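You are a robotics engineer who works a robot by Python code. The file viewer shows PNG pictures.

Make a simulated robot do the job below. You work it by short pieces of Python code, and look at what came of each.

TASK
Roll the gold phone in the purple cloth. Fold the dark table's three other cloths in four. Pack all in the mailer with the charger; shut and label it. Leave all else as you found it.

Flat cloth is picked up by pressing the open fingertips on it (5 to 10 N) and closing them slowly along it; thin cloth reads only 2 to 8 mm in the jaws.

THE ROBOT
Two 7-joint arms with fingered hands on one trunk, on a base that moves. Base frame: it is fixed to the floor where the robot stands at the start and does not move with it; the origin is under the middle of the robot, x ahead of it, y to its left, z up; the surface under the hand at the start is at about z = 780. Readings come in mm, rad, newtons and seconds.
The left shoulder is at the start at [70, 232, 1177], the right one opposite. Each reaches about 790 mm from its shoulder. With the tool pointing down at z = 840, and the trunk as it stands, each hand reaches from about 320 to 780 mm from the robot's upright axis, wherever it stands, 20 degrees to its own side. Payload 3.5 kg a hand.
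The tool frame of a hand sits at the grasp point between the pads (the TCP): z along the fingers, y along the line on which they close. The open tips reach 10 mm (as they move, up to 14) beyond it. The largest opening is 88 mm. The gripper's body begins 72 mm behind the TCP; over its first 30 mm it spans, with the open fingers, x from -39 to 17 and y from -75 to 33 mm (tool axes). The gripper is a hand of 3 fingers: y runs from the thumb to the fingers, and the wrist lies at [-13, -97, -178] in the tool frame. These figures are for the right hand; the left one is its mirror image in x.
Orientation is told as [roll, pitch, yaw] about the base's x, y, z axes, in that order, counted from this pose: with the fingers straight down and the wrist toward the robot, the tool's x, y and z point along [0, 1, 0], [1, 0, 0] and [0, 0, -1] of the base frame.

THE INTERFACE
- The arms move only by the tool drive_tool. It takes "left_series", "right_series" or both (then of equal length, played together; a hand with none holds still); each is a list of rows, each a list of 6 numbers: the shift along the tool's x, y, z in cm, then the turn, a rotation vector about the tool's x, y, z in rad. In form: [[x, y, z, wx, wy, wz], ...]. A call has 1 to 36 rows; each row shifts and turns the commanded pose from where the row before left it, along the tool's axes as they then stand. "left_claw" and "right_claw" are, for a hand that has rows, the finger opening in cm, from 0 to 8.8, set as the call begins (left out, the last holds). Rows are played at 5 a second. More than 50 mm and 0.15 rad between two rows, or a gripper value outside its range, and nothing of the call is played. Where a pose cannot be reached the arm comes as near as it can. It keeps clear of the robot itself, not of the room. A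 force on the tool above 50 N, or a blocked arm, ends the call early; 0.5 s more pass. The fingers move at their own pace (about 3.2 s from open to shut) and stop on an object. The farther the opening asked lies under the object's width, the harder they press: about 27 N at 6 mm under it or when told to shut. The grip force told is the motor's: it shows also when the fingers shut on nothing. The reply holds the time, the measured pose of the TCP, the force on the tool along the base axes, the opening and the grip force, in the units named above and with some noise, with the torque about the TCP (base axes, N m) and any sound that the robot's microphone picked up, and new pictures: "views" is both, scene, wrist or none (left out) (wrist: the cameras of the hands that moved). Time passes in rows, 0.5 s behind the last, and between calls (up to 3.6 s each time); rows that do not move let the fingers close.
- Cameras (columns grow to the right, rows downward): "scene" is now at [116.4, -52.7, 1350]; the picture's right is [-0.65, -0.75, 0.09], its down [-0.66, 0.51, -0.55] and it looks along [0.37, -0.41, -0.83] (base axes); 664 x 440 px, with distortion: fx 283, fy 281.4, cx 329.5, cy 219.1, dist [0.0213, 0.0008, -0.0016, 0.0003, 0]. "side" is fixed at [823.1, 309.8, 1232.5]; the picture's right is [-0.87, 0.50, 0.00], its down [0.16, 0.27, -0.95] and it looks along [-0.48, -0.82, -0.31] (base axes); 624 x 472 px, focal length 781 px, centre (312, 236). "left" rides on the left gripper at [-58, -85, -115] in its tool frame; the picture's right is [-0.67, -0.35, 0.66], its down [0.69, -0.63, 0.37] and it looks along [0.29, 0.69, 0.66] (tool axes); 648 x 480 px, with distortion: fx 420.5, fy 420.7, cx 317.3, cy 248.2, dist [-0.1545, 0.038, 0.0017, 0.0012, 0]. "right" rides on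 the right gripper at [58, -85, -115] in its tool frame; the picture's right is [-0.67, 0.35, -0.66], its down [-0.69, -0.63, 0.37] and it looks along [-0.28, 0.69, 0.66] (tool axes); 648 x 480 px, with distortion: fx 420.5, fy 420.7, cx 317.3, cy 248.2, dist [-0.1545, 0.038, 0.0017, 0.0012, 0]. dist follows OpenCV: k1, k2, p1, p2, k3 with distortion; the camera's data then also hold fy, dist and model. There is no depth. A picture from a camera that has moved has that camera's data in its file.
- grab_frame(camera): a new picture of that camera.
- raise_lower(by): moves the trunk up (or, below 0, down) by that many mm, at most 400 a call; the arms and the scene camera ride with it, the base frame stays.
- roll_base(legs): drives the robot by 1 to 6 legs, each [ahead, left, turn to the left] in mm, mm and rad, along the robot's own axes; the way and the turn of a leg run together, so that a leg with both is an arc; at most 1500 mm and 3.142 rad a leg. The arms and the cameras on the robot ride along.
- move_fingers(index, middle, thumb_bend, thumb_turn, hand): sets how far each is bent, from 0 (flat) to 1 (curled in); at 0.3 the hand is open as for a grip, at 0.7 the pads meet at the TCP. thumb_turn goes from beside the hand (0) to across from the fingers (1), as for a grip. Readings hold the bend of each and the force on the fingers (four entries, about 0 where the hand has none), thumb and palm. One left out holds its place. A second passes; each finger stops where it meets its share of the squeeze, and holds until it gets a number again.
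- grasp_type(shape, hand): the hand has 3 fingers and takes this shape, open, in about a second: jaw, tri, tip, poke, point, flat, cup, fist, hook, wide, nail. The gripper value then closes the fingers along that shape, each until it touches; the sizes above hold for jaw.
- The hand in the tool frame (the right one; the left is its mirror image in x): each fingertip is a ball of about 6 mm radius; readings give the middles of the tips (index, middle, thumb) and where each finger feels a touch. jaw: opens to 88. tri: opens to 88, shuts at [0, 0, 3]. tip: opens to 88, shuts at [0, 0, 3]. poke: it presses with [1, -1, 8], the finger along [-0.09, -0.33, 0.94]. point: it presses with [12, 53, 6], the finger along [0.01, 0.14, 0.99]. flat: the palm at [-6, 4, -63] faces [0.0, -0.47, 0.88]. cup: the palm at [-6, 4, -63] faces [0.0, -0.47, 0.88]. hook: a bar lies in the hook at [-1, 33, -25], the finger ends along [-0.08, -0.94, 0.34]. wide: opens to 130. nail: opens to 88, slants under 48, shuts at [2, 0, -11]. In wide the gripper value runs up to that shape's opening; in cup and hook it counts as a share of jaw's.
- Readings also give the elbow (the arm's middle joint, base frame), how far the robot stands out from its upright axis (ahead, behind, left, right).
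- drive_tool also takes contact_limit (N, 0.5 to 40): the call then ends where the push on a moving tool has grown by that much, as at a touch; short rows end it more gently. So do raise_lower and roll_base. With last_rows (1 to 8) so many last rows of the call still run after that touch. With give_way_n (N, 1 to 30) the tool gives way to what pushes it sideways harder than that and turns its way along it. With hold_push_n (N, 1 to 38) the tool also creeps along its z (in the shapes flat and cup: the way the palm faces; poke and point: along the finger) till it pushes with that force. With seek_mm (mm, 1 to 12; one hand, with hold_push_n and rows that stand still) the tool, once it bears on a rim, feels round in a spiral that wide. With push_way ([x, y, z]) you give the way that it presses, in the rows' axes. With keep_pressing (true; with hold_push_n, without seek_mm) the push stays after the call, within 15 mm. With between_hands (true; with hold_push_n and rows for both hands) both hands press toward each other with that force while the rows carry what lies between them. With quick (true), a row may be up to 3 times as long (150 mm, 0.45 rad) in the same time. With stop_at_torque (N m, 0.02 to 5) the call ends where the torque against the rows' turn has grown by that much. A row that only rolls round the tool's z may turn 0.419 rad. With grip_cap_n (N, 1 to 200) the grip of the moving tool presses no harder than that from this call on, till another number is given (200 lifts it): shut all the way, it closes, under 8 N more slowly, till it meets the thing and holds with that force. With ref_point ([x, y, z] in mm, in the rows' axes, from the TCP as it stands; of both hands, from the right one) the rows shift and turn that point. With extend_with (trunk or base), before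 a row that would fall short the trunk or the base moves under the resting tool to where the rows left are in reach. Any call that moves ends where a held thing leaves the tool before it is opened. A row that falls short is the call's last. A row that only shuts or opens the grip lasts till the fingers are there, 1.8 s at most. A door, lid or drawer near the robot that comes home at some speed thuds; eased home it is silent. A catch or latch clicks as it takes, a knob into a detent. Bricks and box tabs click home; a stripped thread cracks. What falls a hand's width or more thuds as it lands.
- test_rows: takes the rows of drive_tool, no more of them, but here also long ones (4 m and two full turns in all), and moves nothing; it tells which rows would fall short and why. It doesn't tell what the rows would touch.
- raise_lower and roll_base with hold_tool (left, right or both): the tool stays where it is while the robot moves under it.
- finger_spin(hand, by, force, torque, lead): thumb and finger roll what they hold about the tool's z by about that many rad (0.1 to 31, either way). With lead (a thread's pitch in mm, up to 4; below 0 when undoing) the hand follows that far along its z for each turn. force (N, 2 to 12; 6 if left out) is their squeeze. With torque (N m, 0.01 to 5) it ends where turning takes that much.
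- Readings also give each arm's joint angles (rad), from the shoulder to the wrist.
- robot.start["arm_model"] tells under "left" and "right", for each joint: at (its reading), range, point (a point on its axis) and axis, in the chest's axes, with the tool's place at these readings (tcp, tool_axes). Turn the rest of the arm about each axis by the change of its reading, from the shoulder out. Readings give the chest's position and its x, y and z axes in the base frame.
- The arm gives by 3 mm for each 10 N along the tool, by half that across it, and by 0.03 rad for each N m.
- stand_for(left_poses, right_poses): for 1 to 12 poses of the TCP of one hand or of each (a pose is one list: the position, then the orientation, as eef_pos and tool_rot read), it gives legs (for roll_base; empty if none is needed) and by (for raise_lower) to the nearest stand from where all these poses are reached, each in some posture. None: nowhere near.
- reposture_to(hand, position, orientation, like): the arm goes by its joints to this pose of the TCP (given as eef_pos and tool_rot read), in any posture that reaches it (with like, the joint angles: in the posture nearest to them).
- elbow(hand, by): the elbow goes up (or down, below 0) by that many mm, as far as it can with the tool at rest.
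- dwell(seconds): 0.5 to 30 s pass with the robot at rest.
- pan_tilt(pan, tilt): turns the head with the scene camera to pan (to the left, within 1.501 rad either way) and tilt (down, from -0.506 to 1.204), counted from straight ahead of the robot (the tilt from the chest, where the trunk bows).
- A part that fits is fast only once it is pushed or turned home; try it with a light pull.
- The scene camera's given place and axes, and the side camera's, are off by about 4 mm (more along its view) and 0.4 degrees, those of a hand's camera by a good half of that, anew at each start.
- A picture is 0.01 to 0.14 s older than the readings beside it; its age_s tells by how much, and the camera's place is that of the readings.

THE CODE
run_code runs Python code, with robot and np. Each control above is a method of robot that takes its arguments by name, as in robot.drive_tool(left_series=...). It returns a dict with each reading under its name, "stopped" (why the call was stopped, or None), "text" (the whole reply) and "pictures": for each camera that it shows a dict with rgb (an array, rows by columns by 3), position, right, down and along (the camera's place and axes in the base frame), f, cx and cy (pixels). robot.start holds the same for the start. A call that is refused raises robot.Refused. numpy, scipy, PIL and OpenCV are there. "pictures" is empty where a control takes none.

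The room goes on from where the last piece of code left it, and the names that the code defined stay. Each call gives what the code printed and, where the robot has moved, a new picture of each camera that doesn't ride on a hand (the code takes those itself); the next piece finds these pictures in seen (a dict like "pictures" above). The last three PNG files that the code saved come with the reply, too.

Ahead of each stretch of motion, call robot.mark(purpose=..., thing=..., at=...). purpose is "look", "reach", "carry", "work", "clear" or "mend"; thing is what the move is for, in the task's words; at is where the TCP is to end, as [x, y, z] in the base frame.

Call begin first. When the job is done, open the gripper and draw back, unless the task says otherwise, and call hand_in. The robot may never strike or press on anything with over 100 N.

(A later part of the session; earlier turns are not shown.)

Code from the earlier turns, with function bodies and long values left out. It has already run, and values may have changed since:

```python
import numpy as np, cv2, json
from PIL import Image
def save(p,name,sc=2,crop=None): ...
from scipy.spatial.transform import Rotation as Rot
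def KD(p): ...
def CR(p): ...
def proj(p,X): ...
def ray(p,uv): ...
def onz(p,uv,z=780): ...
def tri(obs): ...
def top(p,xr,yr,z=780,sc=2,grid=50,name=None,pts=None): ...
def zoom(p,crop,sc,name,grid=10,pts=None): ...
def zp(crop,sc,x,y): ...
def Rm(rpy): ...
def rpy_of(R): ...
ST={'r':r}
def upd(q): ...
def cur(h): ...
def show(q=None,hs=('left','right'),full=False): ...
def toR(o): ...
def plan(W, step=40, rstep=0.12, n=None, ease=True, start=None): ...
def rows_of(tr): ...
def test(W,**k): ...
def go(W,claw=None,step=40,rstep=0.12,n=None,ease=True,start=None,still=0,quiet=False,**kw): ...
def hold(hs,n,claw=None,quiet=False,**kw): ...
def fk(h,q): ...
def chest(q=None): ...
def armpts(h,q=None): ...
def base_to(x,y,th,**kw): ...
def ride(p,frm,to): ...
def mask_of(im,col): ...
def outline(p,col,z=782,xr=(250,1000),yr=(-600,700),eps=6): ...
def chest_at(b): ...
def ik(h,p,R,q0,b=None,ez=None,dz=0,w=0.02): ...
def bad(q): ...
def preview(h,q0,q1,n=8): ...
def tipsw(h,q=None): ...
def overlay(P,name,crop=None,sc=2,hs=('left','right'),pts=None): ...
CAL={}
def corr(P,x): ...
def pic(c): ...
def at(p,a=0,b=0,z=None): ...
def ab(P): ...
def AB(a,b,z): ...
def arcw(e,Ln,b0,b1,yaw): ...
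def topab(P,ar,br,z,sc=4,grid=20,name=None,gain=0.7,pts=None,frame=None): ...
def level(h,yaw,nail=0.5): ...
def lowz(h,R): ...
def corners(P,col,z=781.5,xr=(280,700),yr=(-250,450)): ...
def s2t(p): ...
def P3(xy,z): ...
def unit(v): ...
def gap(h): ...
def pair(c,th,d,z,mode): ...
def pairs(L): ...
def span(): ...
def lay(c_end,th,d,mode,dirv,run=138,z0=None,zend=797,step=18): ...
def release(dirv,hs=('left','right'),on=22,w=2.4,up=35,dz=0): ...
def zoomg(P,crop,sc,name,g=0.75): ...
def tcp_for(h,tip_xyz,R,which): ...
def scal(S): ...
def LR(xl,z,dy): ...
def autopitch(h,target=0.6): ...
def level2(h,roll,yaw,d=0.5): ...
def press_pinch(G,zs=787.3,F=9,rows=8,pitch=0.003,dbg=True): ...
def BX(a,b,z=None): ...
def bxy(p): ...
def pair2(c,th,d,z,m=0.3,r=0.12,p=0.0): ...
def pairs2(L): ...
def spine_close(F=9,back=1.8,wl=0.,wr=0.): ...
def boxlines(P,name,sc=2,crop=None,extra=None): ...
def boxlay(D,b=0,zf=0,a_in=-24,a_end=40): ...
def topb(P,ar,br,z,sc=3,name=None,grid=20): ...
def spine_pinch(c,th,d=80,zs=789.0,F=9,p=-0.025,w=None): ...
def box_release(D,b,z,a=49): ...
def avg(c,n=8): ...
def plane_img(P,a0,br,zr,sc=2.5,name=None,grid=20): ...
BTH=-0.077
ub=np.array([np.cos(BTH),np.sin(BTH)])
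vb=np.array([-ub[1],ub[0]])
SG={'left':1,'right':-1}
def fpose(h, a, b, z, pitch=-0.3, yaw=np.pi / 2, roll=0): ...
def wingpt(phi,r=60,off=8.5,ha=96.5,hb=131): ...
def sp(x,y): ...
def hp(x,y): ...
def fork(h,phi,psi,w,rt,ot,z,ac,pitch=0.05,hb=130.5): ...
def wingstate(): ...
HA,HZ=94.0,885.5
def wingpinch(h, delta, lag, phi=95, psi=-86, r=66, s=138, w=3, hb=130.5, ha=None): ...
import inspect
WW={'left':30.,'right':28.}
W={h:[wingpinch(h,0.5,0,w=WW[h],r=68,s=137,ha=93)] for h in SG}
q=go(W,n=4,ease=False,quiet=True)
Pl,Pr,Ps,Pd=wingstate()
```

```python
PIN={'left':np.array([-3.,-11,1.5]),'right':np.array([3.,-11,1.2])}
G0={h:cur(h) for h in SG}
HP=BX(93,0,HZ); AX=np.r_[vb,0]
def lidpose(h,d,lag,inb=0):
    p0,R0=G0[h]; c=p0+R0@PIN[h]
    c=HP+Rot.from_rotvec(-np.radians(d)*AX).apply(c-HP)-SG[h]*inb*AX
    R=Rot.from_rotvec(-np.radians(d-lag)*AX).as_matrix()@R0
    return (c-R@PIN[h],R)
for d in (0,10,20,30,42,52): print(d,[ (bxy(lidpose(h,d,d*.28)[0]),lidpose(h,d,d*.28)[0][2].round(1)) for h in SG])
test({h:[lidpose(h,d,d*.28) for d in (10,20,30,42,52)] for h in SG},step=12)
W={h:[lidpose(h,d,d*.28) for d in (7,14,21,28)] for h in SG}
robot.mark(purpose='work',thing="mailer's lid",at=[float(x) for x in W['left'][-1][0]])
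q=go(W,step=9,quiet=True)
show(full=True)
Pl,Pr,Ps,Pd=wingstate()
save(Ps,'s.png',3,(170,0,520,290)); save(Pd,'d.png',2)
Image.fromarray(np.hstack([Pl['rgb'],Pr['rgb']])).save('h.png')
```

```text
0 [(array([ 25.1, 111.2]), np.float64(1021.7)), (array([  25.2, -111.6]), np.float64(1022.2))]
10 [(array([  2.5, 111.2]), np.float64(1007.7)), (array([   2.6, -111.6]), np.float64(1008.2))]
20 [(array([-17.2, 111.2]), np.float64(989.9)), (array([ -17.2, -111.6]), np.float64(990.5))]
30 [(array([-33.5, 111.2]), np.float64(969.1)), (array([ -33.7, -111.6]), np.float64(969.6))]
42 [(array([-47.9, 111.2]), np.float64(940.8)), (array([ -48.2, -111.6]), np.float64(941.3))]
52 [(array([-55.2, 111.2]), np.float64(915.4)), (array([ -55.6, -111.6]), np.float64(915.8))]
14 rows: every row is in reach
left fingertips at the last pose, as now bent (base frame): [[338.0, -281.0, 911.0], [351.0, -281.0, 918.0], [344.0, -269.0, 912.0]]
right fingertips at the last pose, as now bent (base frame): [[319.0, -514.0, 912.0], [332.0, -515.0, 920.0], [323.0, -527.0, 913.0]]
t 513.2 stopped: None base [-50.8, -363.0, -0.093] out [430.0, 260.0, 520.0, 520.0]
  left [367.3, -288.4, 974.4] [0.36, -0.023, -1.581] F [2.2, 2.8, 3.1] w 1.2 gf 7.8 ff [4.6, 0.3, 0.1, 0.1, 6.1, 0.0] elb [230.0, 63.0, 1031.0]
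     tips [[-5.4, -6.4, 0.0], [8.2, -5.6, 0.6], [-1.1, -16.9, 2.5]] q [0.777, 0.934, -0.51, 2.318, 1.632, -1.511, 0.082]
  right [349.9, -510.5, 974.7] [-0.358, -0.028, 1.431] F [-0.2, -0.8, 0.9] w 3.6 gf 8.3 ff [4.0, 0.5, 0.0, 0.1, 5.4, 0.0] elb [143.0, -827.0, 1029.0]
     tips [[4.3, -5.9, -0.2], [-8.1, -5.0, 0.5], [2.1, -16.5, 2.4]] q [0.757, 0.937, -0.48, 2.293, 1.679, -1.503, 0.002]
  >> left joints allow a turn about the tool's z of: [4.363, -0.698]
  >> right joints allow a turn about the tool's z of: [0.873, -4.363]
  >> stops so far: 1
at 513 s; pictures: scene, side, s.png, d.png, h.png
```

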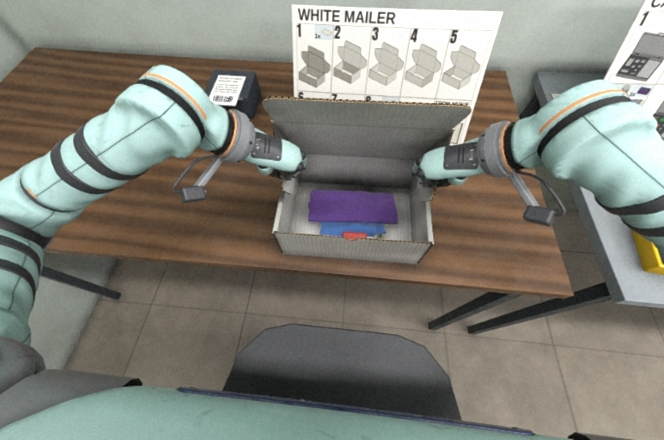

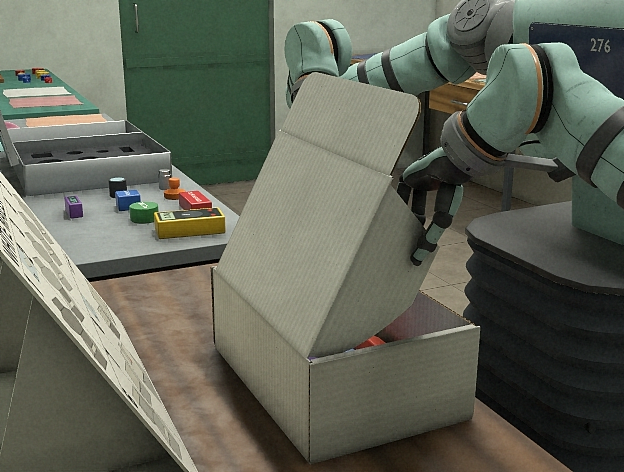

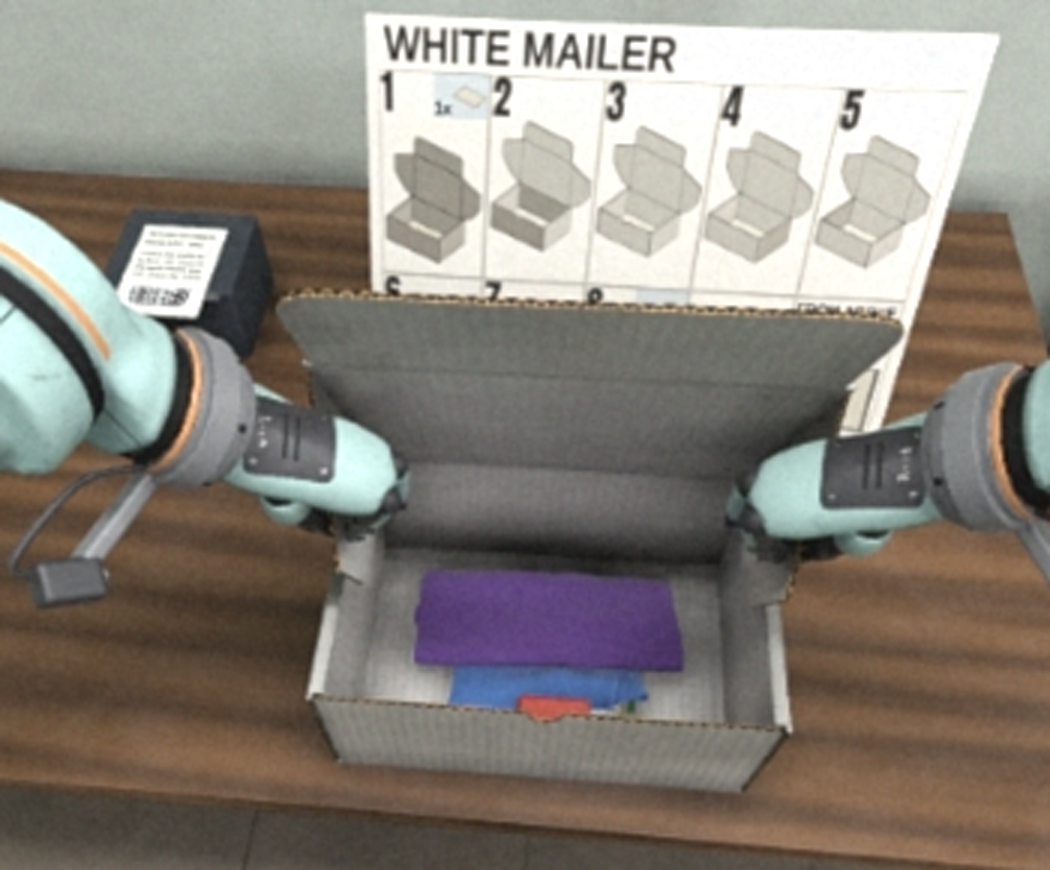

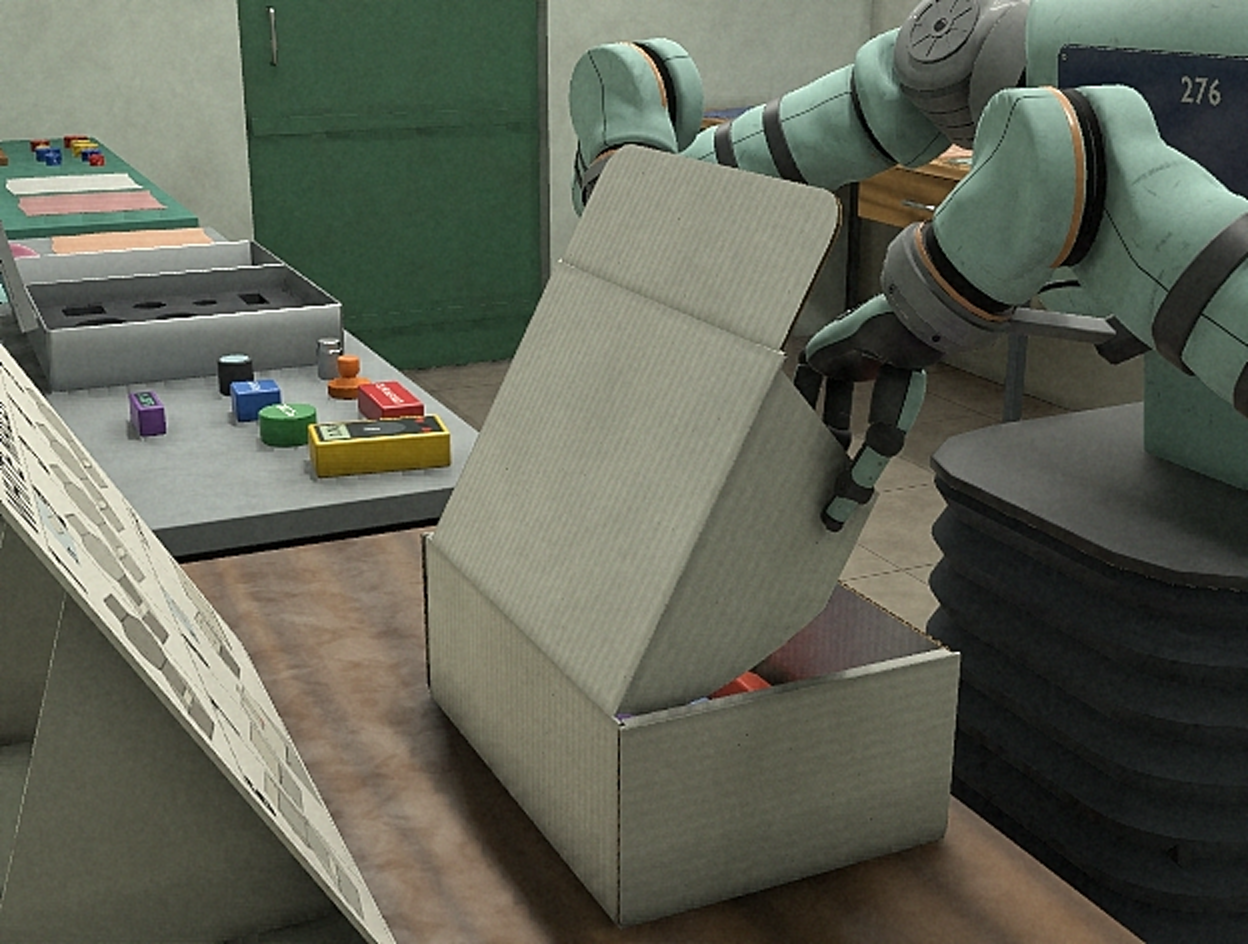

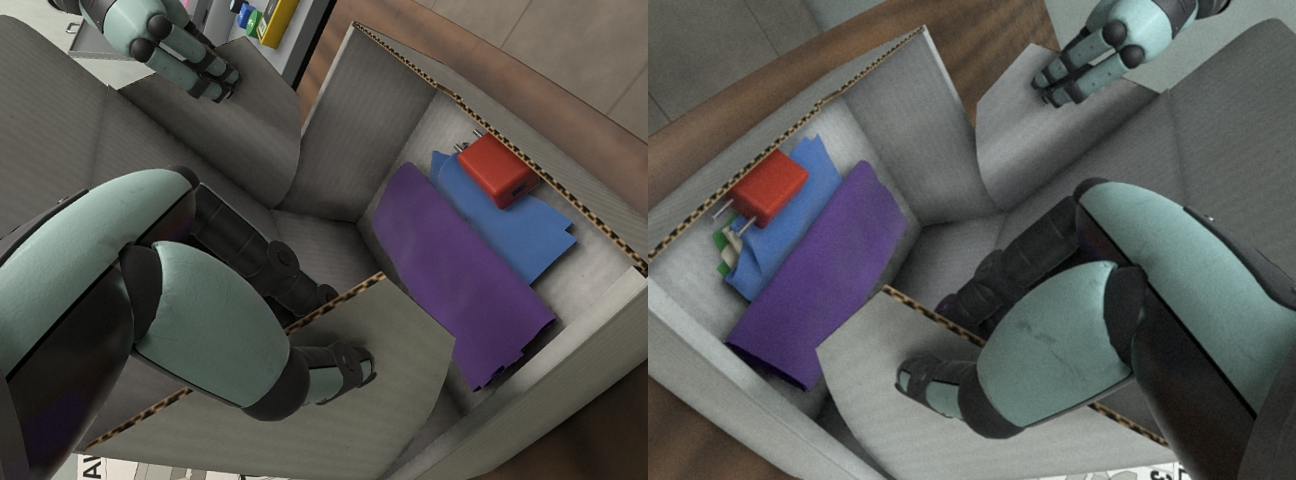

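```python
W={h:[lidpose(h,d,d*.28) for d in (35,42,48,54)] for h in SG}
t=test(W,step=9)
if 'every row' in t['text']:
    robot.mark(purpose='work',thing="mailer's lid",at=[float(x) for x in W['left'][-1][0]])
    q=go(W,step=9,quiet=True)
    show(full=True)
    Pl,Pr,Ps,Pd=wingstate()
    save(Ps,'s.png',3,(170,0,520,290)); save(Pd,'d.png',2)
    Image.fromarray(np.hstack([Pl['rgb'],Pr['rgb']])).save('h.png')
```

```text
10 rows: every row is in reach
left fingertips at the last pose, as now bent (base frame): [[338.0, -280.0, 906.0], [349.0, -281.0, 913.0], [343.0, -269.0, 906.0]]
right fingertips at the last pose, as now bent (base frame): [[320.0, -514.0, 907.0], [330.0, -515.0, 914.0], [321.0, -525.0, 906.0]]
t 515.7 stopped: None base [-50.8, -363.0, -0.093] out [400.0, 260.0, 520.0, 510.0]
  left [341.2, -285.5, 909.8] [0.686, -0.044, -1.599] F [0.4, 2.9, 2.7] w 1.4 gf 8.0 ff [4.7, 0.3, 0.0, 0.0, 6.0, 0.0] elb [134.0, 67.0, 949.0]
     tips [[-6.0, -5.5, 0.1], [8.2, -5.6, 0.6], [-2.1, -16.8, 0.9]] q [0.351, 0.812, -0.532, 2.487, 0.981, -1.307, -0.199]
  right [323.4, -508.3, 910.3] [-0.691, -0.051, 1.449] F [-0.6, 0.2, 1.5] w 2.4 gf 7.9 ff [4.5, 0.7, 0.0, 0.0, 5.8, 0.0] elb [43.0, -809.0, 943.0]
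     tips [[3.1, -5.8, -0.6], [-8.1, -5.0, 0.5], [0.7, -17.0, 1.8]] q [0.311, 0.792, -0.466, 2.468, 1.056, -1.292, -0.318]
  >> left joints allow a turn about the tool's z of: [5.236, -0.873]
  >> right joints allow a turn about the tool's z of: [1.222, -5.061]
  >> stops so far: 1
at 516 s; pictures: scene, side, s.png, d.png, h.png
```

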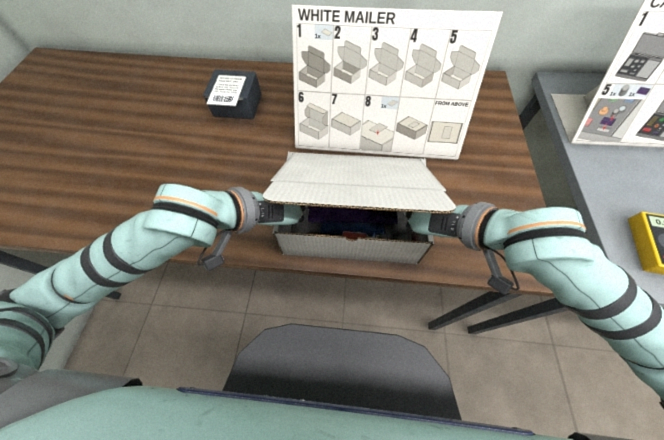

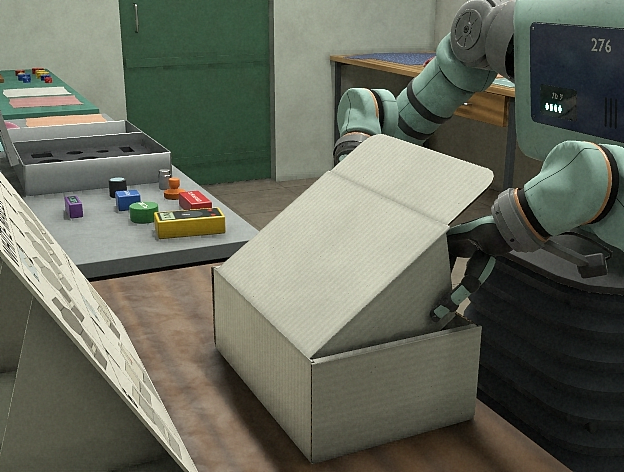

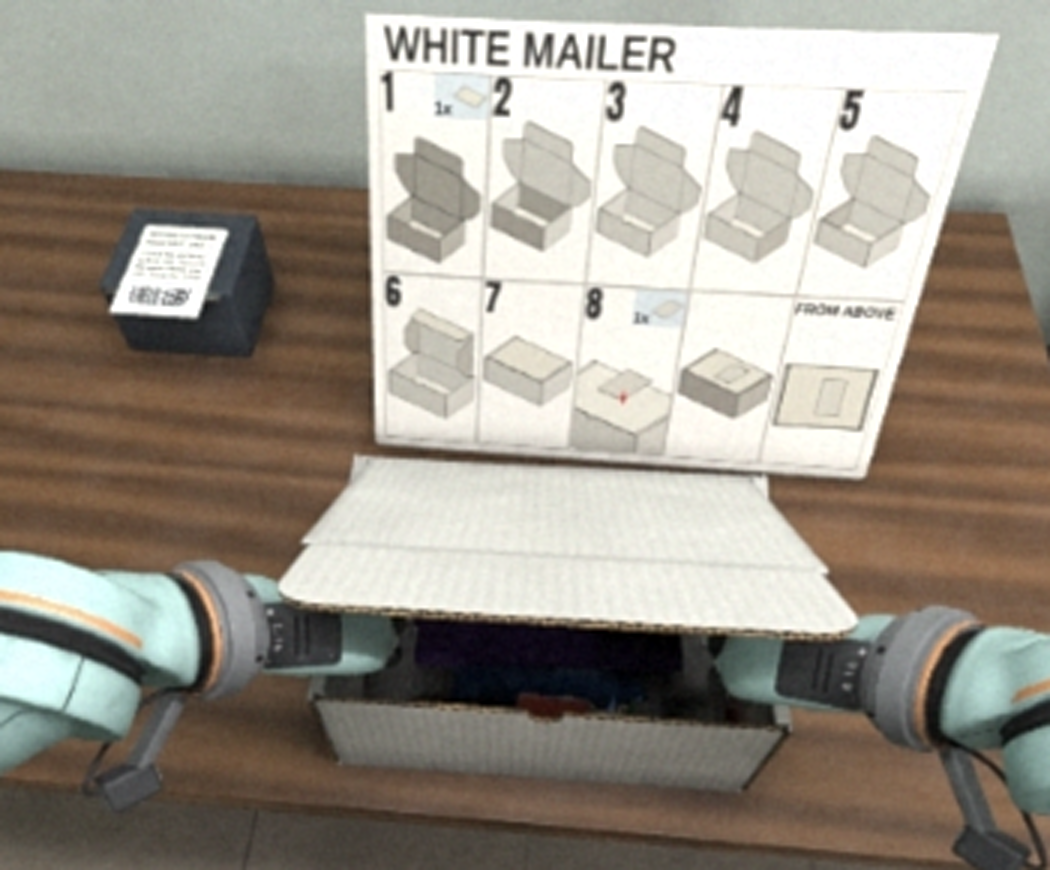

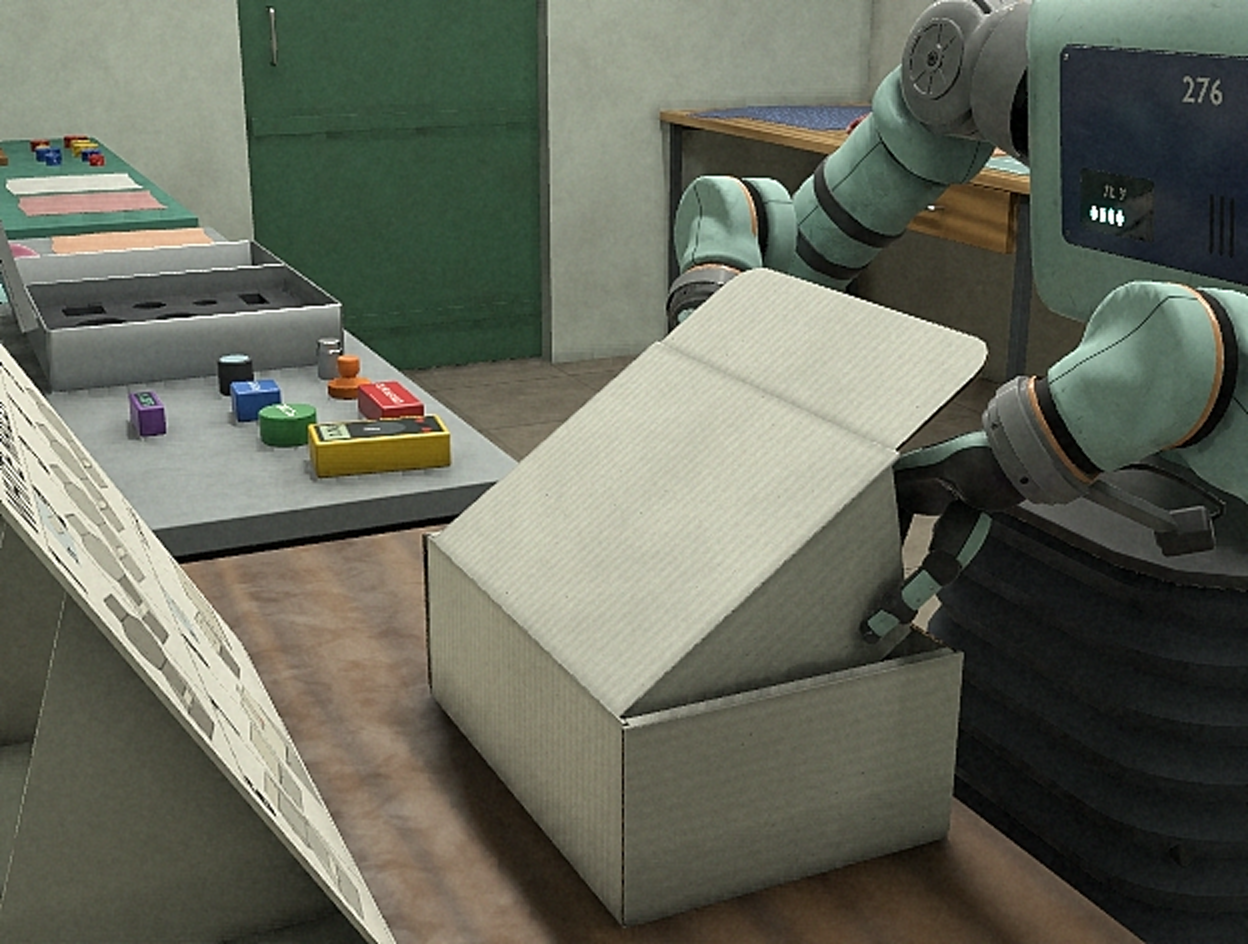

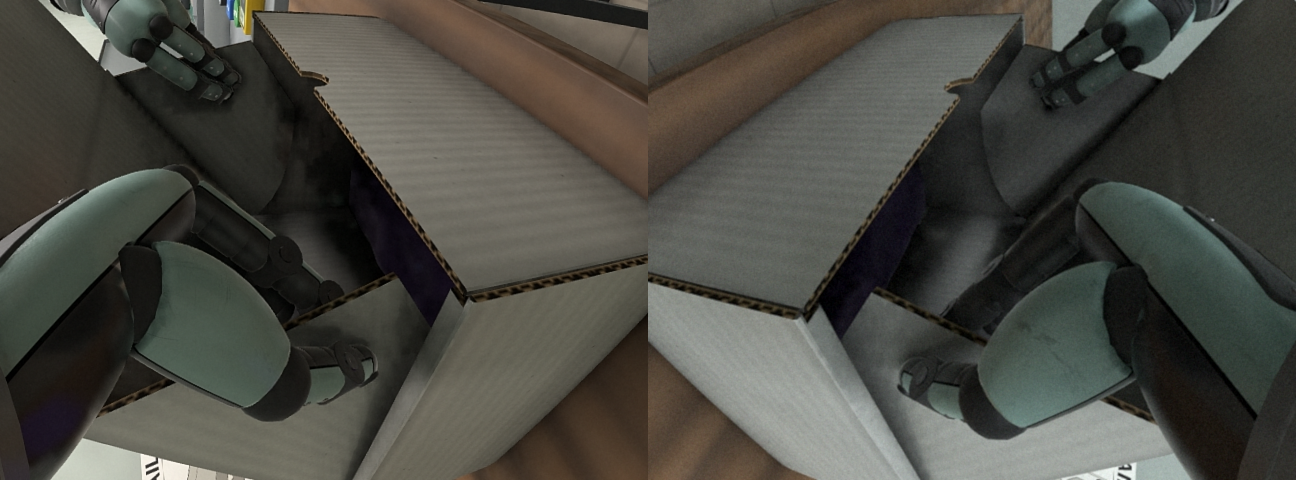

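```python
print(CAL.keys())
Pd=avg('side',6); Ps=avg('scene',6)
def sd(P,uv,b):  # pixel -> point on the plane b=const in box coords (a,z)
    d=ray(P,[uv])[0]; o=P['position']; n=np.r_[vb,0]; t=(b-(o-BX(0,0,0))@n)/(d@n); X=o+t*d
    return bxy(X)[0],round(X[2],1)
def sp3(u,v): return ((u+.5)/3-.5+170,(v+.5)/3-.5)
def d2(u,v): return ((u+.5)/2-.5,(v+.5)/2-.5)
for nm,us,ud in [('crease L',(302,542),(899,451)),('crease R',(829,573),(660,342)),('back L outer',(354,457),(626,724)),('back R outer',(768,476),(429,536)),('front L outer',(308,695),(962,653))]:
    X,r=tri([(Ps,sp3(*us)),(Pd,d2(*ud))]); print(nm,bxy(X),X[2],r)
zoom(Pd,(420,120,520,240),8,'a.png'); zoom(Pd,(290,290,500,400),5,'b.png')
```

```text
dict_keys(['right'])
crease L [-67.5 128.8] 997.6 [1.0, 1.0]
crease R [ -66.6 -132.9] 996.9 [0.5, 0.5]
back L outer [ 88.7 141.3] 886.0 [0.3, 0.3]
back R outer [  90.1 -146.5] 885.2 [1.4, 1.4]
front L outer [-102.4  142.7] 886.2 [3.0, 3.0]
at 516 s; pictures: a.png, b.png
```

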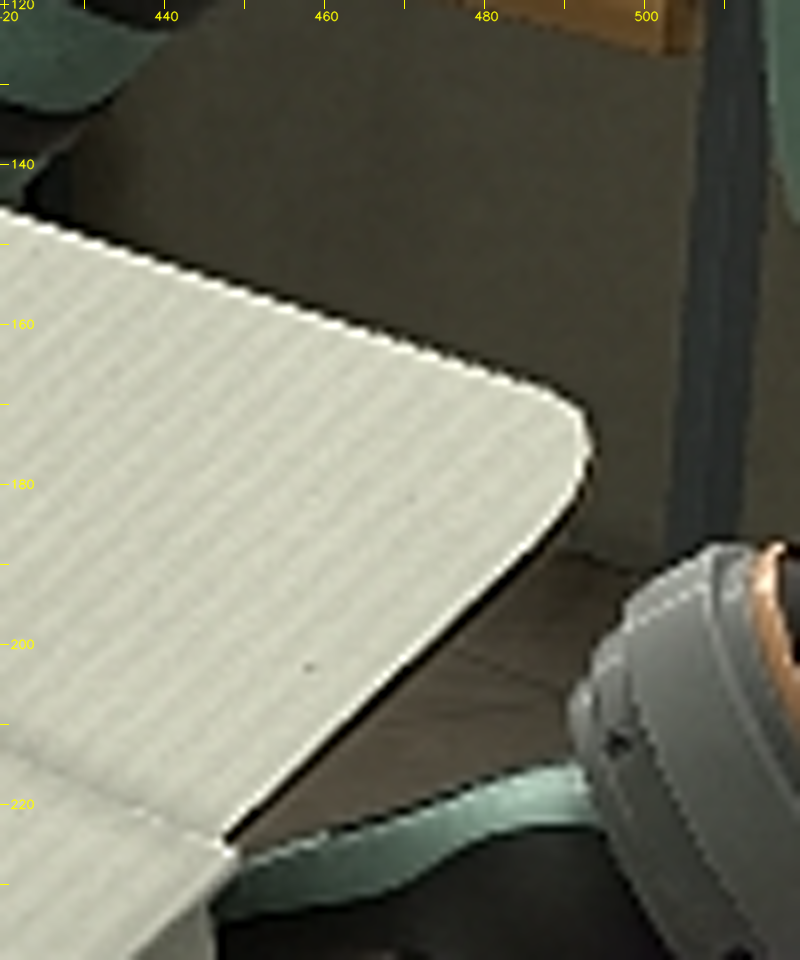

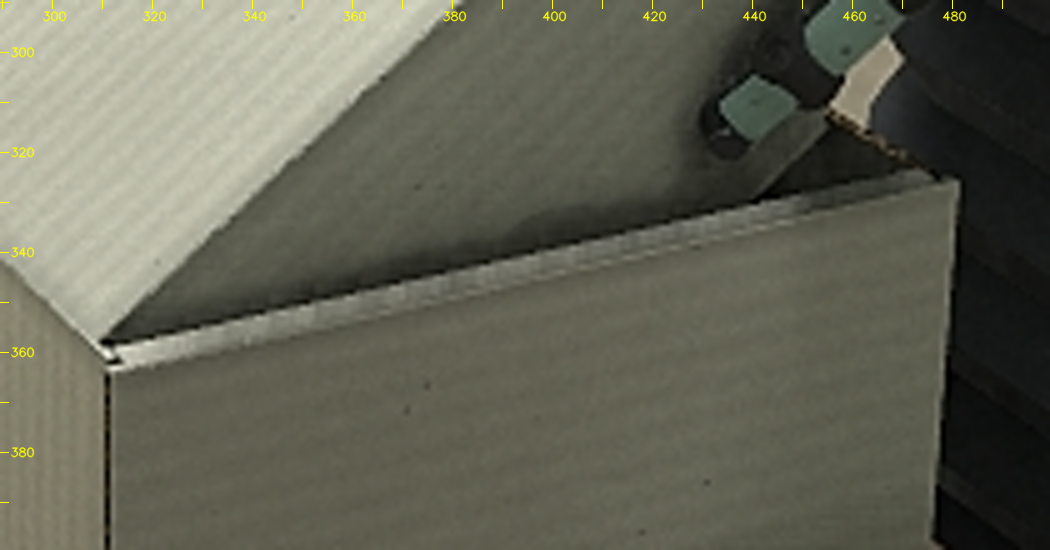

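```python
T=tipsw('left'); print(T.round(1),proj(Pd,T).round(1))
Pl=avg('left',4); Pr=avg('right',4)
zoom(Pd,(410,280,480,340),12,'a.png',pts=T)
zoom(Pl,(420,250,520,340),8,'b.png'); zoom(Pr,(110,270,210,360),8,'c.png')
```

```text
[[ 336.8 -280.   905.7]
 [ 348.1 -279.9  914.3]
 [ 340.6 -268.8  907. ]] [[432.  306.3]
 [423.9 300.9]
 [436.  309.6]]
at 516 s; pictures: a.png, b.png, c.png
```

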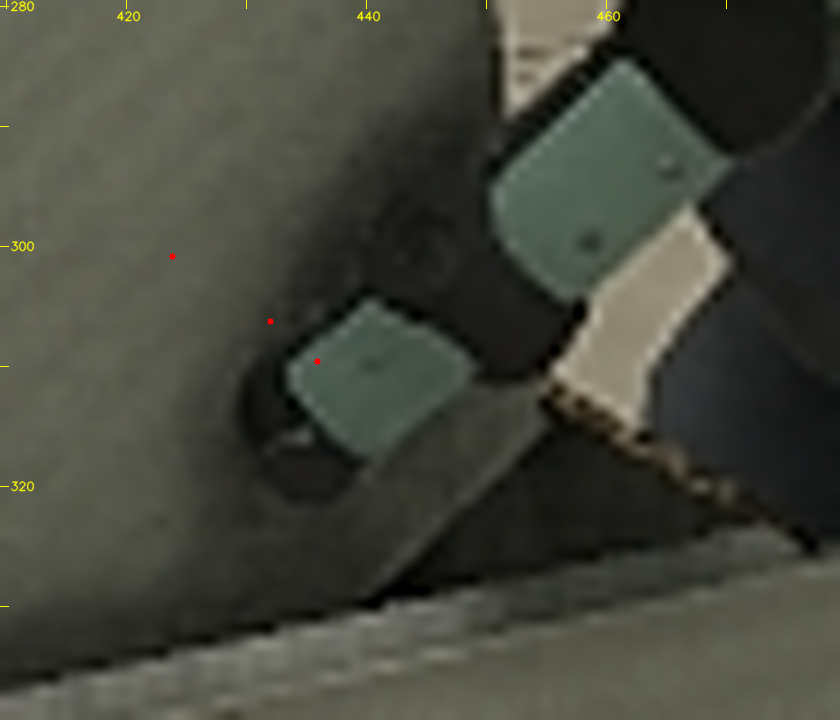

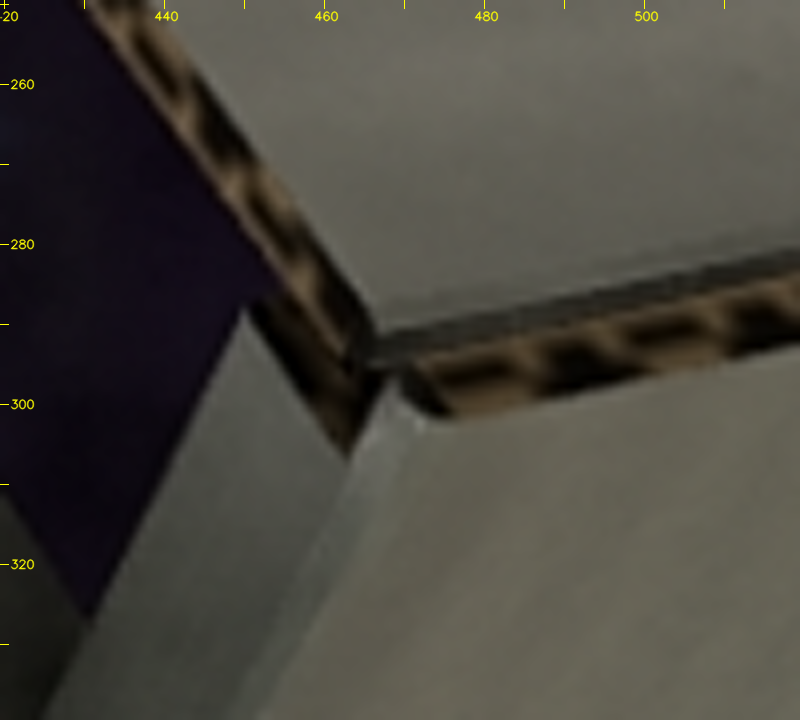

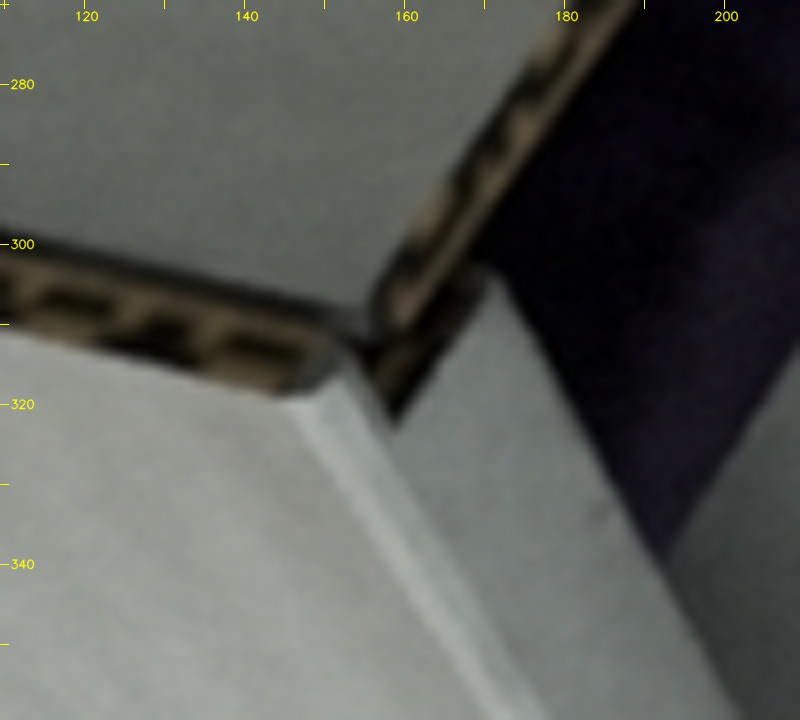

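```python
def sfix(P):
    Q=dict(P); Q['cx']=P['cx']-1.0; Q['cy']=P['cy']+5.9; return Q
PdF=sfix(Pd); PsF=scal(Ps)
print(proj(PdF,T[2]))
for nm,ul,ur in [('front L top outer',(466.5,291),(923.5-648,26.5)),('front R top outer',(253.5,11.5),(155.5,307))]:
    pass
# the far corners as the other hand camera sees them
zoom(Pl,(230,0,340,110),8,'b.png'); zoom(Pr,(280,0,390,110),8,'c.png')
for nm,us,ud in [('crease L',(302,542),(899,451)),('crease R',(829,573),(660,342)),('back L outer',(354,457),(626,724)),('back R outer',(768,476),(429,536)),('front L outer',(308,695),(962,653))]:
    X,r=tri([(PsF,sp3(*us)),(PdF,d2(*ud))]); print(nm,bxy(X),X[2],r)
print('on z=886: left cam',[bxy(x) for x in onz(Pl,[(466.5,291),(450,287.5),(474,302)],886)],'right cam',[bxy(x) for x in onz(Pr,[(155.5,307),(171.5,303.5),(146,319.5)],886)])
```

```text
[[434.9870711 315.5176778]]
crease L [-68.3 130.1] 1003.7 [0.1, 0.1]
crease R [ -67.1 -127.6] 1004.3 [1.6, 1.6]
back L outer [ 87.4 142.9] 892.0 [1.4, 1.4]
back R outer [  88.5 -141.5] 892.9 [0.7, 0.7]
front L outer [-102.7  144.2] 893.4 [2.5, 2.5]
on z=886: left cam [array([-98.5, 135.5]), array([-93.5, 129.6]), array([-98.4, 139.5])] right cam [array([ -99.8, -139.1]), array([ -95. , -133.7]), array([-100. , -143.7])]
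at 516 s; pictures: b.png, c.png
```

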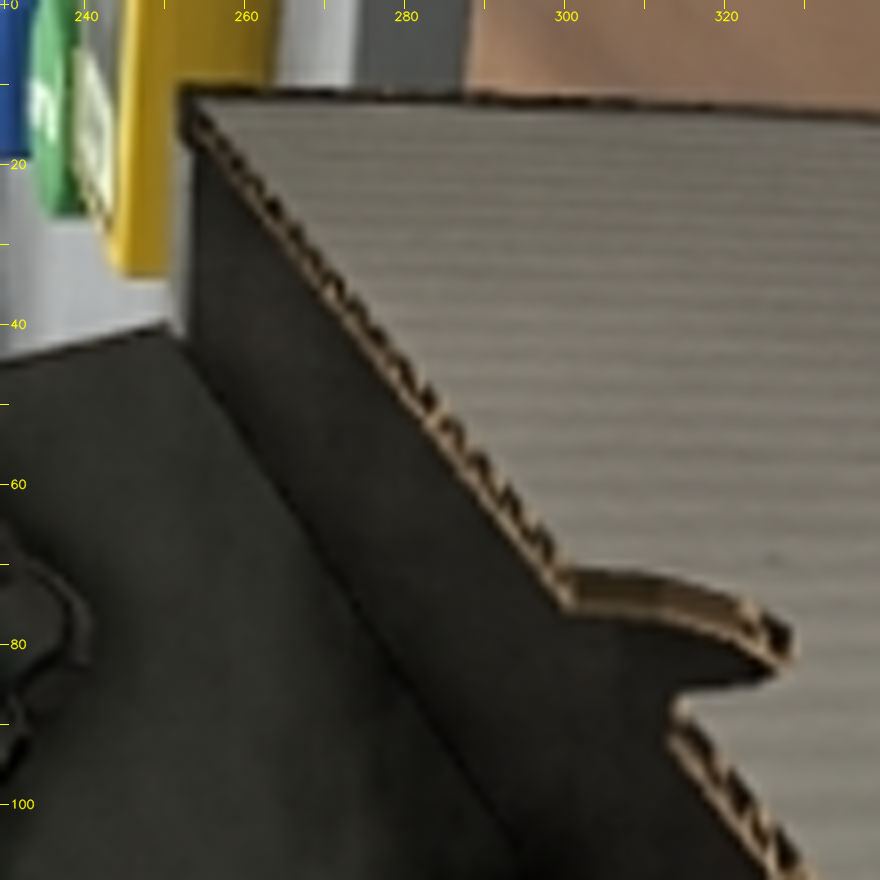

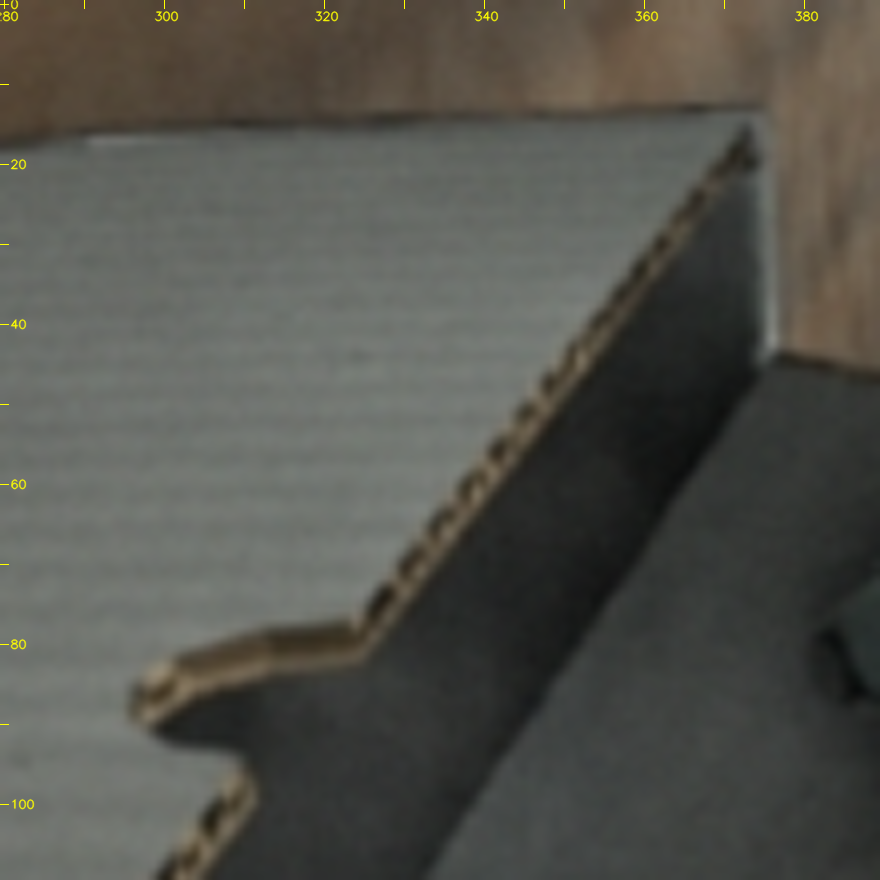

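```python
for nm,ul,ur in [('notch R outer',(301,70.5),(309,95)),('notch L outer',(315,86.5),(324,77)),('notch R inner',(300,76),(311.5,99.5)),('notch L inner',(313,92),(325,82)),('front L',(466.5,291),(373,14.5)),('front R',(253,11),(155.5,307))]:
    X,r=tri([(Pl,ul),(Pr,ur)]); print(nm,bxy(X),X[2],r)
```

```text
notch R outer [-104.8  -13.3] 891.1 [1.3, 1.3]
notch L outer [-105.     9.8] 891.1 [0.7, 0.7]
notch R inner [-102.1  -12.3] 891.6 [1.2, 1.2]
notch L inner [-102.3    9.6] 891.6 [0.9, 0.9]
front L [-105.1  139.8] 890.8 [0.8, 0.8]
front R [-104.3 -142.6] 891.9 [1.4, 1.4]
at 516 s; pictures: none, as the robot has not moved
```

```python
H2=np.array([86.5,890.]); LL=186.; RIM=891.5
def onlid(P,uv,th=36.,off=1.5):
    t=np.radians(th); n=np.r_[np.sin(t)*ub,np.cos(t)]; dd=np.r_[-np.cos(t)*ub,np.sin(t)]; O=BX(H2[0],0,H2[1])+off*n
    d=ray(P,[uv])[0]; k=((O-P['position'])@n)/(d@n); X=P['position']+k*d
    return round((X-O)@dd,1),bxy(X)[1]
print('tip side',onlid(PdF,(440,152.5)),onlid(PdF,(480,165.5)),'crease',onlid(PdF,(430,216.5)),onlid(PdF,d2(899,451)),onlid(PdF,d2(660,342)),'hinge',onlid(PdF,(309,358)))
print('tip scene',onlid(PsF,sp3(400,606)),onlid(PsF,sp3(750,627)),'crease',onlid(PsF,sp3(560,558)))
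def Rlean(h,lam): return Rot.from_rotvec(-np.radians(lam)*AX).as_matrix()@Rm((0,0,BTH-SG[h]*np.pi/2))
TIPS_SHUT=np.array([[5,6,3],[-9,6,3],[0,-7,3.]])
def pusher(th,ph,r,k,lam=15,b=-6,gap_=0,H=None):
    # ball k (0 index, 1 middle) of the right hand touches the flap's outer face r from the crease
    H=H2 if H is None else H
    t=np.radians(th); ps=np.radians(th-ph)
    C=H+LL*np.array([-np.cos(t),np.sin(t)]); c=C+r*np.array([-np.cos(ps),np.sin(ps)])+(7.5+gap_)*np.array([np.sin(ps),np.cos(ps)])
    R=Rlean('right',lam); return (BX(c[0],b+6,c[1])-R@TIPS_SHUT[k],R)
p0,R0=cur('right'); a0,b0=bxy(p0); print(a0,b0,p0[2])
t36=np.radians(36)
W={'right':[(BX(a0-8*np.cos(t36),b0-12,p0[2]+8*np.sin(t36)),R0),(BX(a0-54*np.cos(t36),b0-14,p0[2]+54*np.sin(t36)),Rlean('right',36)),(BX(-100,-208,955),Rlean('right',25)),(BX(-88,-205,1040),Rlean('right',10)),(BX(-95,-130,1080),Rlean('right',10)),pusher(36,0,68,0,gap_=25,b=-20),pusher(36,0,68,0,gap_=6)]}
t=test(W,step=35)
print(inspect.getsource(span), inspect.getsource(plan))
```

```text
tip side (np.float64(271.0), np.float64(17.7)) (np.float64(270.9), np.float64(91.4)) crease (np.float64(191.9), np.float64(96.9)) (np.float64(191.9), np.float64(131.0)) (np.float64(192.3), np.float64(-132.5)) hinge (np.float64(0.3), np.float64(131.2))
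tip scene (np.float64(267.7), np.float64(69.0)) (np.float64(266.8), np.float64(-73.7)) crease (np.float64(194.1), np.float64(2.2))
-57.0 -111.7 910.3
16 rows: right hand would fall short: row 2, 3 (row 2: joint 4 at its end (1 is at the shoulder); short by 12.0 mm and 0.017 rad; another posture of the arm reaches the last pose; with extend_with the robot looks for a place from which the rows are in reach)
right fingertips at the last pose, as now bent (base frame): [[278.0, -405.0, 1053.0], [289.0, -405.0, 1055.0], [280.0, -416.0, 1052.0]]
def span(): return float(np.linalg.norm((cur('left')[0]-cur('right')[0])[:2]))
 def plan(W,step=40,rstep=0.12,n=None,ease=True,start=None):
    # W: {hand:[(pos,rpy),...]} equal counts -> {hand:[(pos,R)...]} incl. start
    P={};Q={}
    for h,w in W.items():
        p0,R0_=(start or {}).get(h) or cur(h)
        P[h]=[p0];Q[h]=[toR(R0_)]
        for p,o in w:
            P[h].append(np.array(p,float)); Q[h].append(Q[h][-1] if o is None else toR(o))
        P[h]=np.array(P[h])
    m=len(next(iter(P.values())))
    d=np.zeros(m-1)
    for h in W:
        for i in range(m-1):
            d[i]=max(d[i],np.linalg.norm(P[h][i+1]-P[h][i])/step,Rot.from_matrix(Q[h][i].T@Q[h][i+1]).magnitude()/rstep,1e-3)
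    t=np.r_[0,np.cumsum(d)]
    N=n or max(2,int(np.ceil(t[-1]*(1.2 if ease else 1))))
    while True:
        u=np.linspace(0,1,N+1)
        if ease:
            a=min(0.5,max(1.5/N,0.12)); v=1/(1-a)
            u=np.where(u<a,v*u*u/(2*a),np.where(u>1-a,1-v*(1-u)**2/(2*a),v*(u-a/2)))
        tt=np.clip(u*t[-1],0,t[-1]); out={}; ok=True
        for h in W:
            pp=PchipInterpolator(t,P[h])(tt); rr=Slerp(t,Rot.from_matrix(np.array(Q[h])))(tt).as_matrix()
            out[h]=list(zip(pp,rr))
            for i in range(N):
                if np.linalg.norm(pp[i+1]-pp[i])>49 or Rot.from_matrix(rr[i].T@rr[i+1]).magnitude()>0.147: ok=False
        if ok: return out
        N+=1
at 516 s; pictures: scene, side
```

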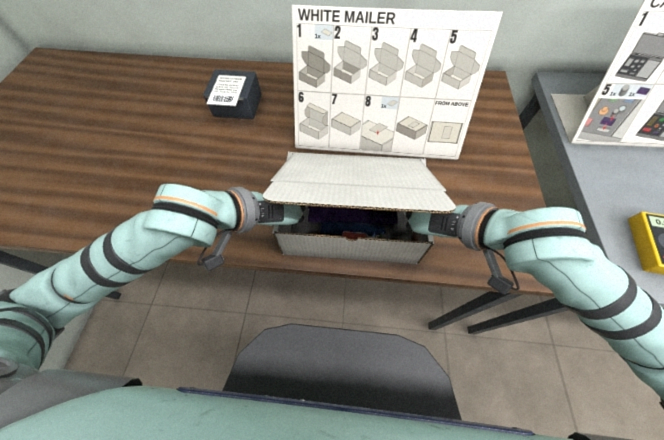

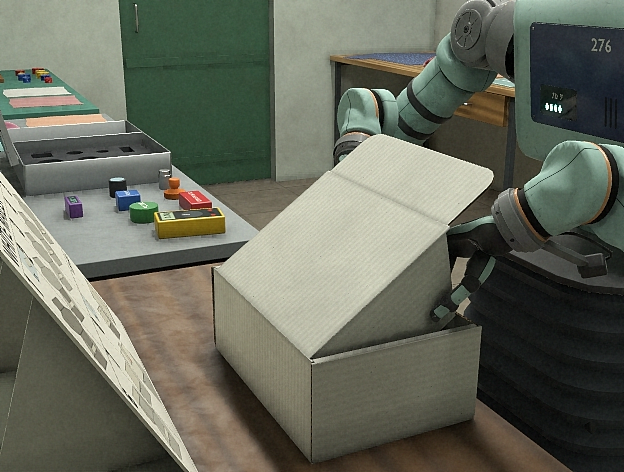

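```python
LL=188.
def Rlean(h,lam,yaw=90): return Rot.from_rotvec(-np.radians(lam)*AX).as_matrix()@Rm((0,0,BTH-SG[h]*np.radians(yaw)))
def outway(h):
    p0,R0=cur(h); a0,b0=bxy(p0); s=SG[h]
    return [(BX(a0-6,b0+s*12,p0[2]+4),R0),(BX(-86,b0+s*13,918),Rlean(h,32,92)),(BX(-112,b0+s*16,920),Rlean(h,26,96)),(BX(-114,s*170,924),Rlean(h,24,96))]
WR=outway('right')+[(BX(-104,-205,965),Rlean('right',18,94)),(BX(-92,-195,1045),Rlean('right',10,90)),(BX(-98,-120,1082),Rlean('right',10)),pusher(36,0,68,0,gap_=24,b=-22),pusher(36,0,68,0,gap_=6)]
t=test({'right':WR},step=35)
WL=outway('left')+[(BX(-70,215,935),Rlean('left',15,92)),(BX(70,205,935),Rlean('left',0,90)),(BX(120,120,925),Rlean('left',-8,90)),(BX(118,30,900),Rlean('left',-10,90)),(BX(108,20,872),Rlean('left',-10,90))]
t=test({'left':WL},step=35)
st={'right':WR[-1]}
path=[pusher(36,ph,69-5.3*ph/51,0) for ph in (0,15,30,45)]+[pusher(36,ph,49.7-5.8*(ph-51)/55,1) for ph in (60,75,90,105)]+[pusher(th,105,44,1) for th in (28,20)]
for p,R in path: print(bxy(p),p[2].round(1))
t=test({'right':WR+path},step=45)
```

```text
17 rows: right hand would fall short: row 4 (row 4: joint 4 at its end (1 is at the shoulder); short by 22.0 mm and 0.105 rad; another posture of the arm reaches the last pose; with extend_with the robot looks for a place from which the rows are in reach)
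right fingertips at the last pose, as now bent (base frame): [[277.0, -405.0, 1054.0], [288.0, -405.0, 1056.0], [279.0, -416.0, 1053.0]]
20 rows: left hand would fall short: row 4 (row 4: joint 4 at its end (1 is at the shoulder); short by 28.0 mm and 0.105 rad; another posture of the arm reaches the last pose; with extend_with the robot looks for a place from which the rows are in reach)
left fingertips at the last pose, as now bent (base frame): [[493.0, -383.0, 873.0], [507.0, -385.0, 869.0], [498.0, -373.0, 870.0]]
[-113.   -6.] 1051.3
[-121.8   -6. ] 1035.9
[-126.3   -6. ] 1019.0
[-126.2   -6. ] 1002.0
[-122.7   -6. ] 988.1
[-116.4   -6. ] 977.2
[-107.9   -6. ] 968.6
[-97.8  -6. ] 962.7
[-106.2   -6. ] 937.6
[-110.9   -6. ] 911.7
18 rows: right hand would fall short: row 4 (row 4: joint 4 at its end (1 is at the shoulder); short by 21.0 mm and 0.105 rad; another posture of the arm reaches the last pose; with extend_with the robot looks for a place from which the rows are in reach)
right fingertips at the last pose, as now bent (base frame): [[275.0, -405.0, 910.0], [285.0, -405.0, 912.0], [276.0, -416.0, 909.0]]
at 516 s; pictures: scene, side
```

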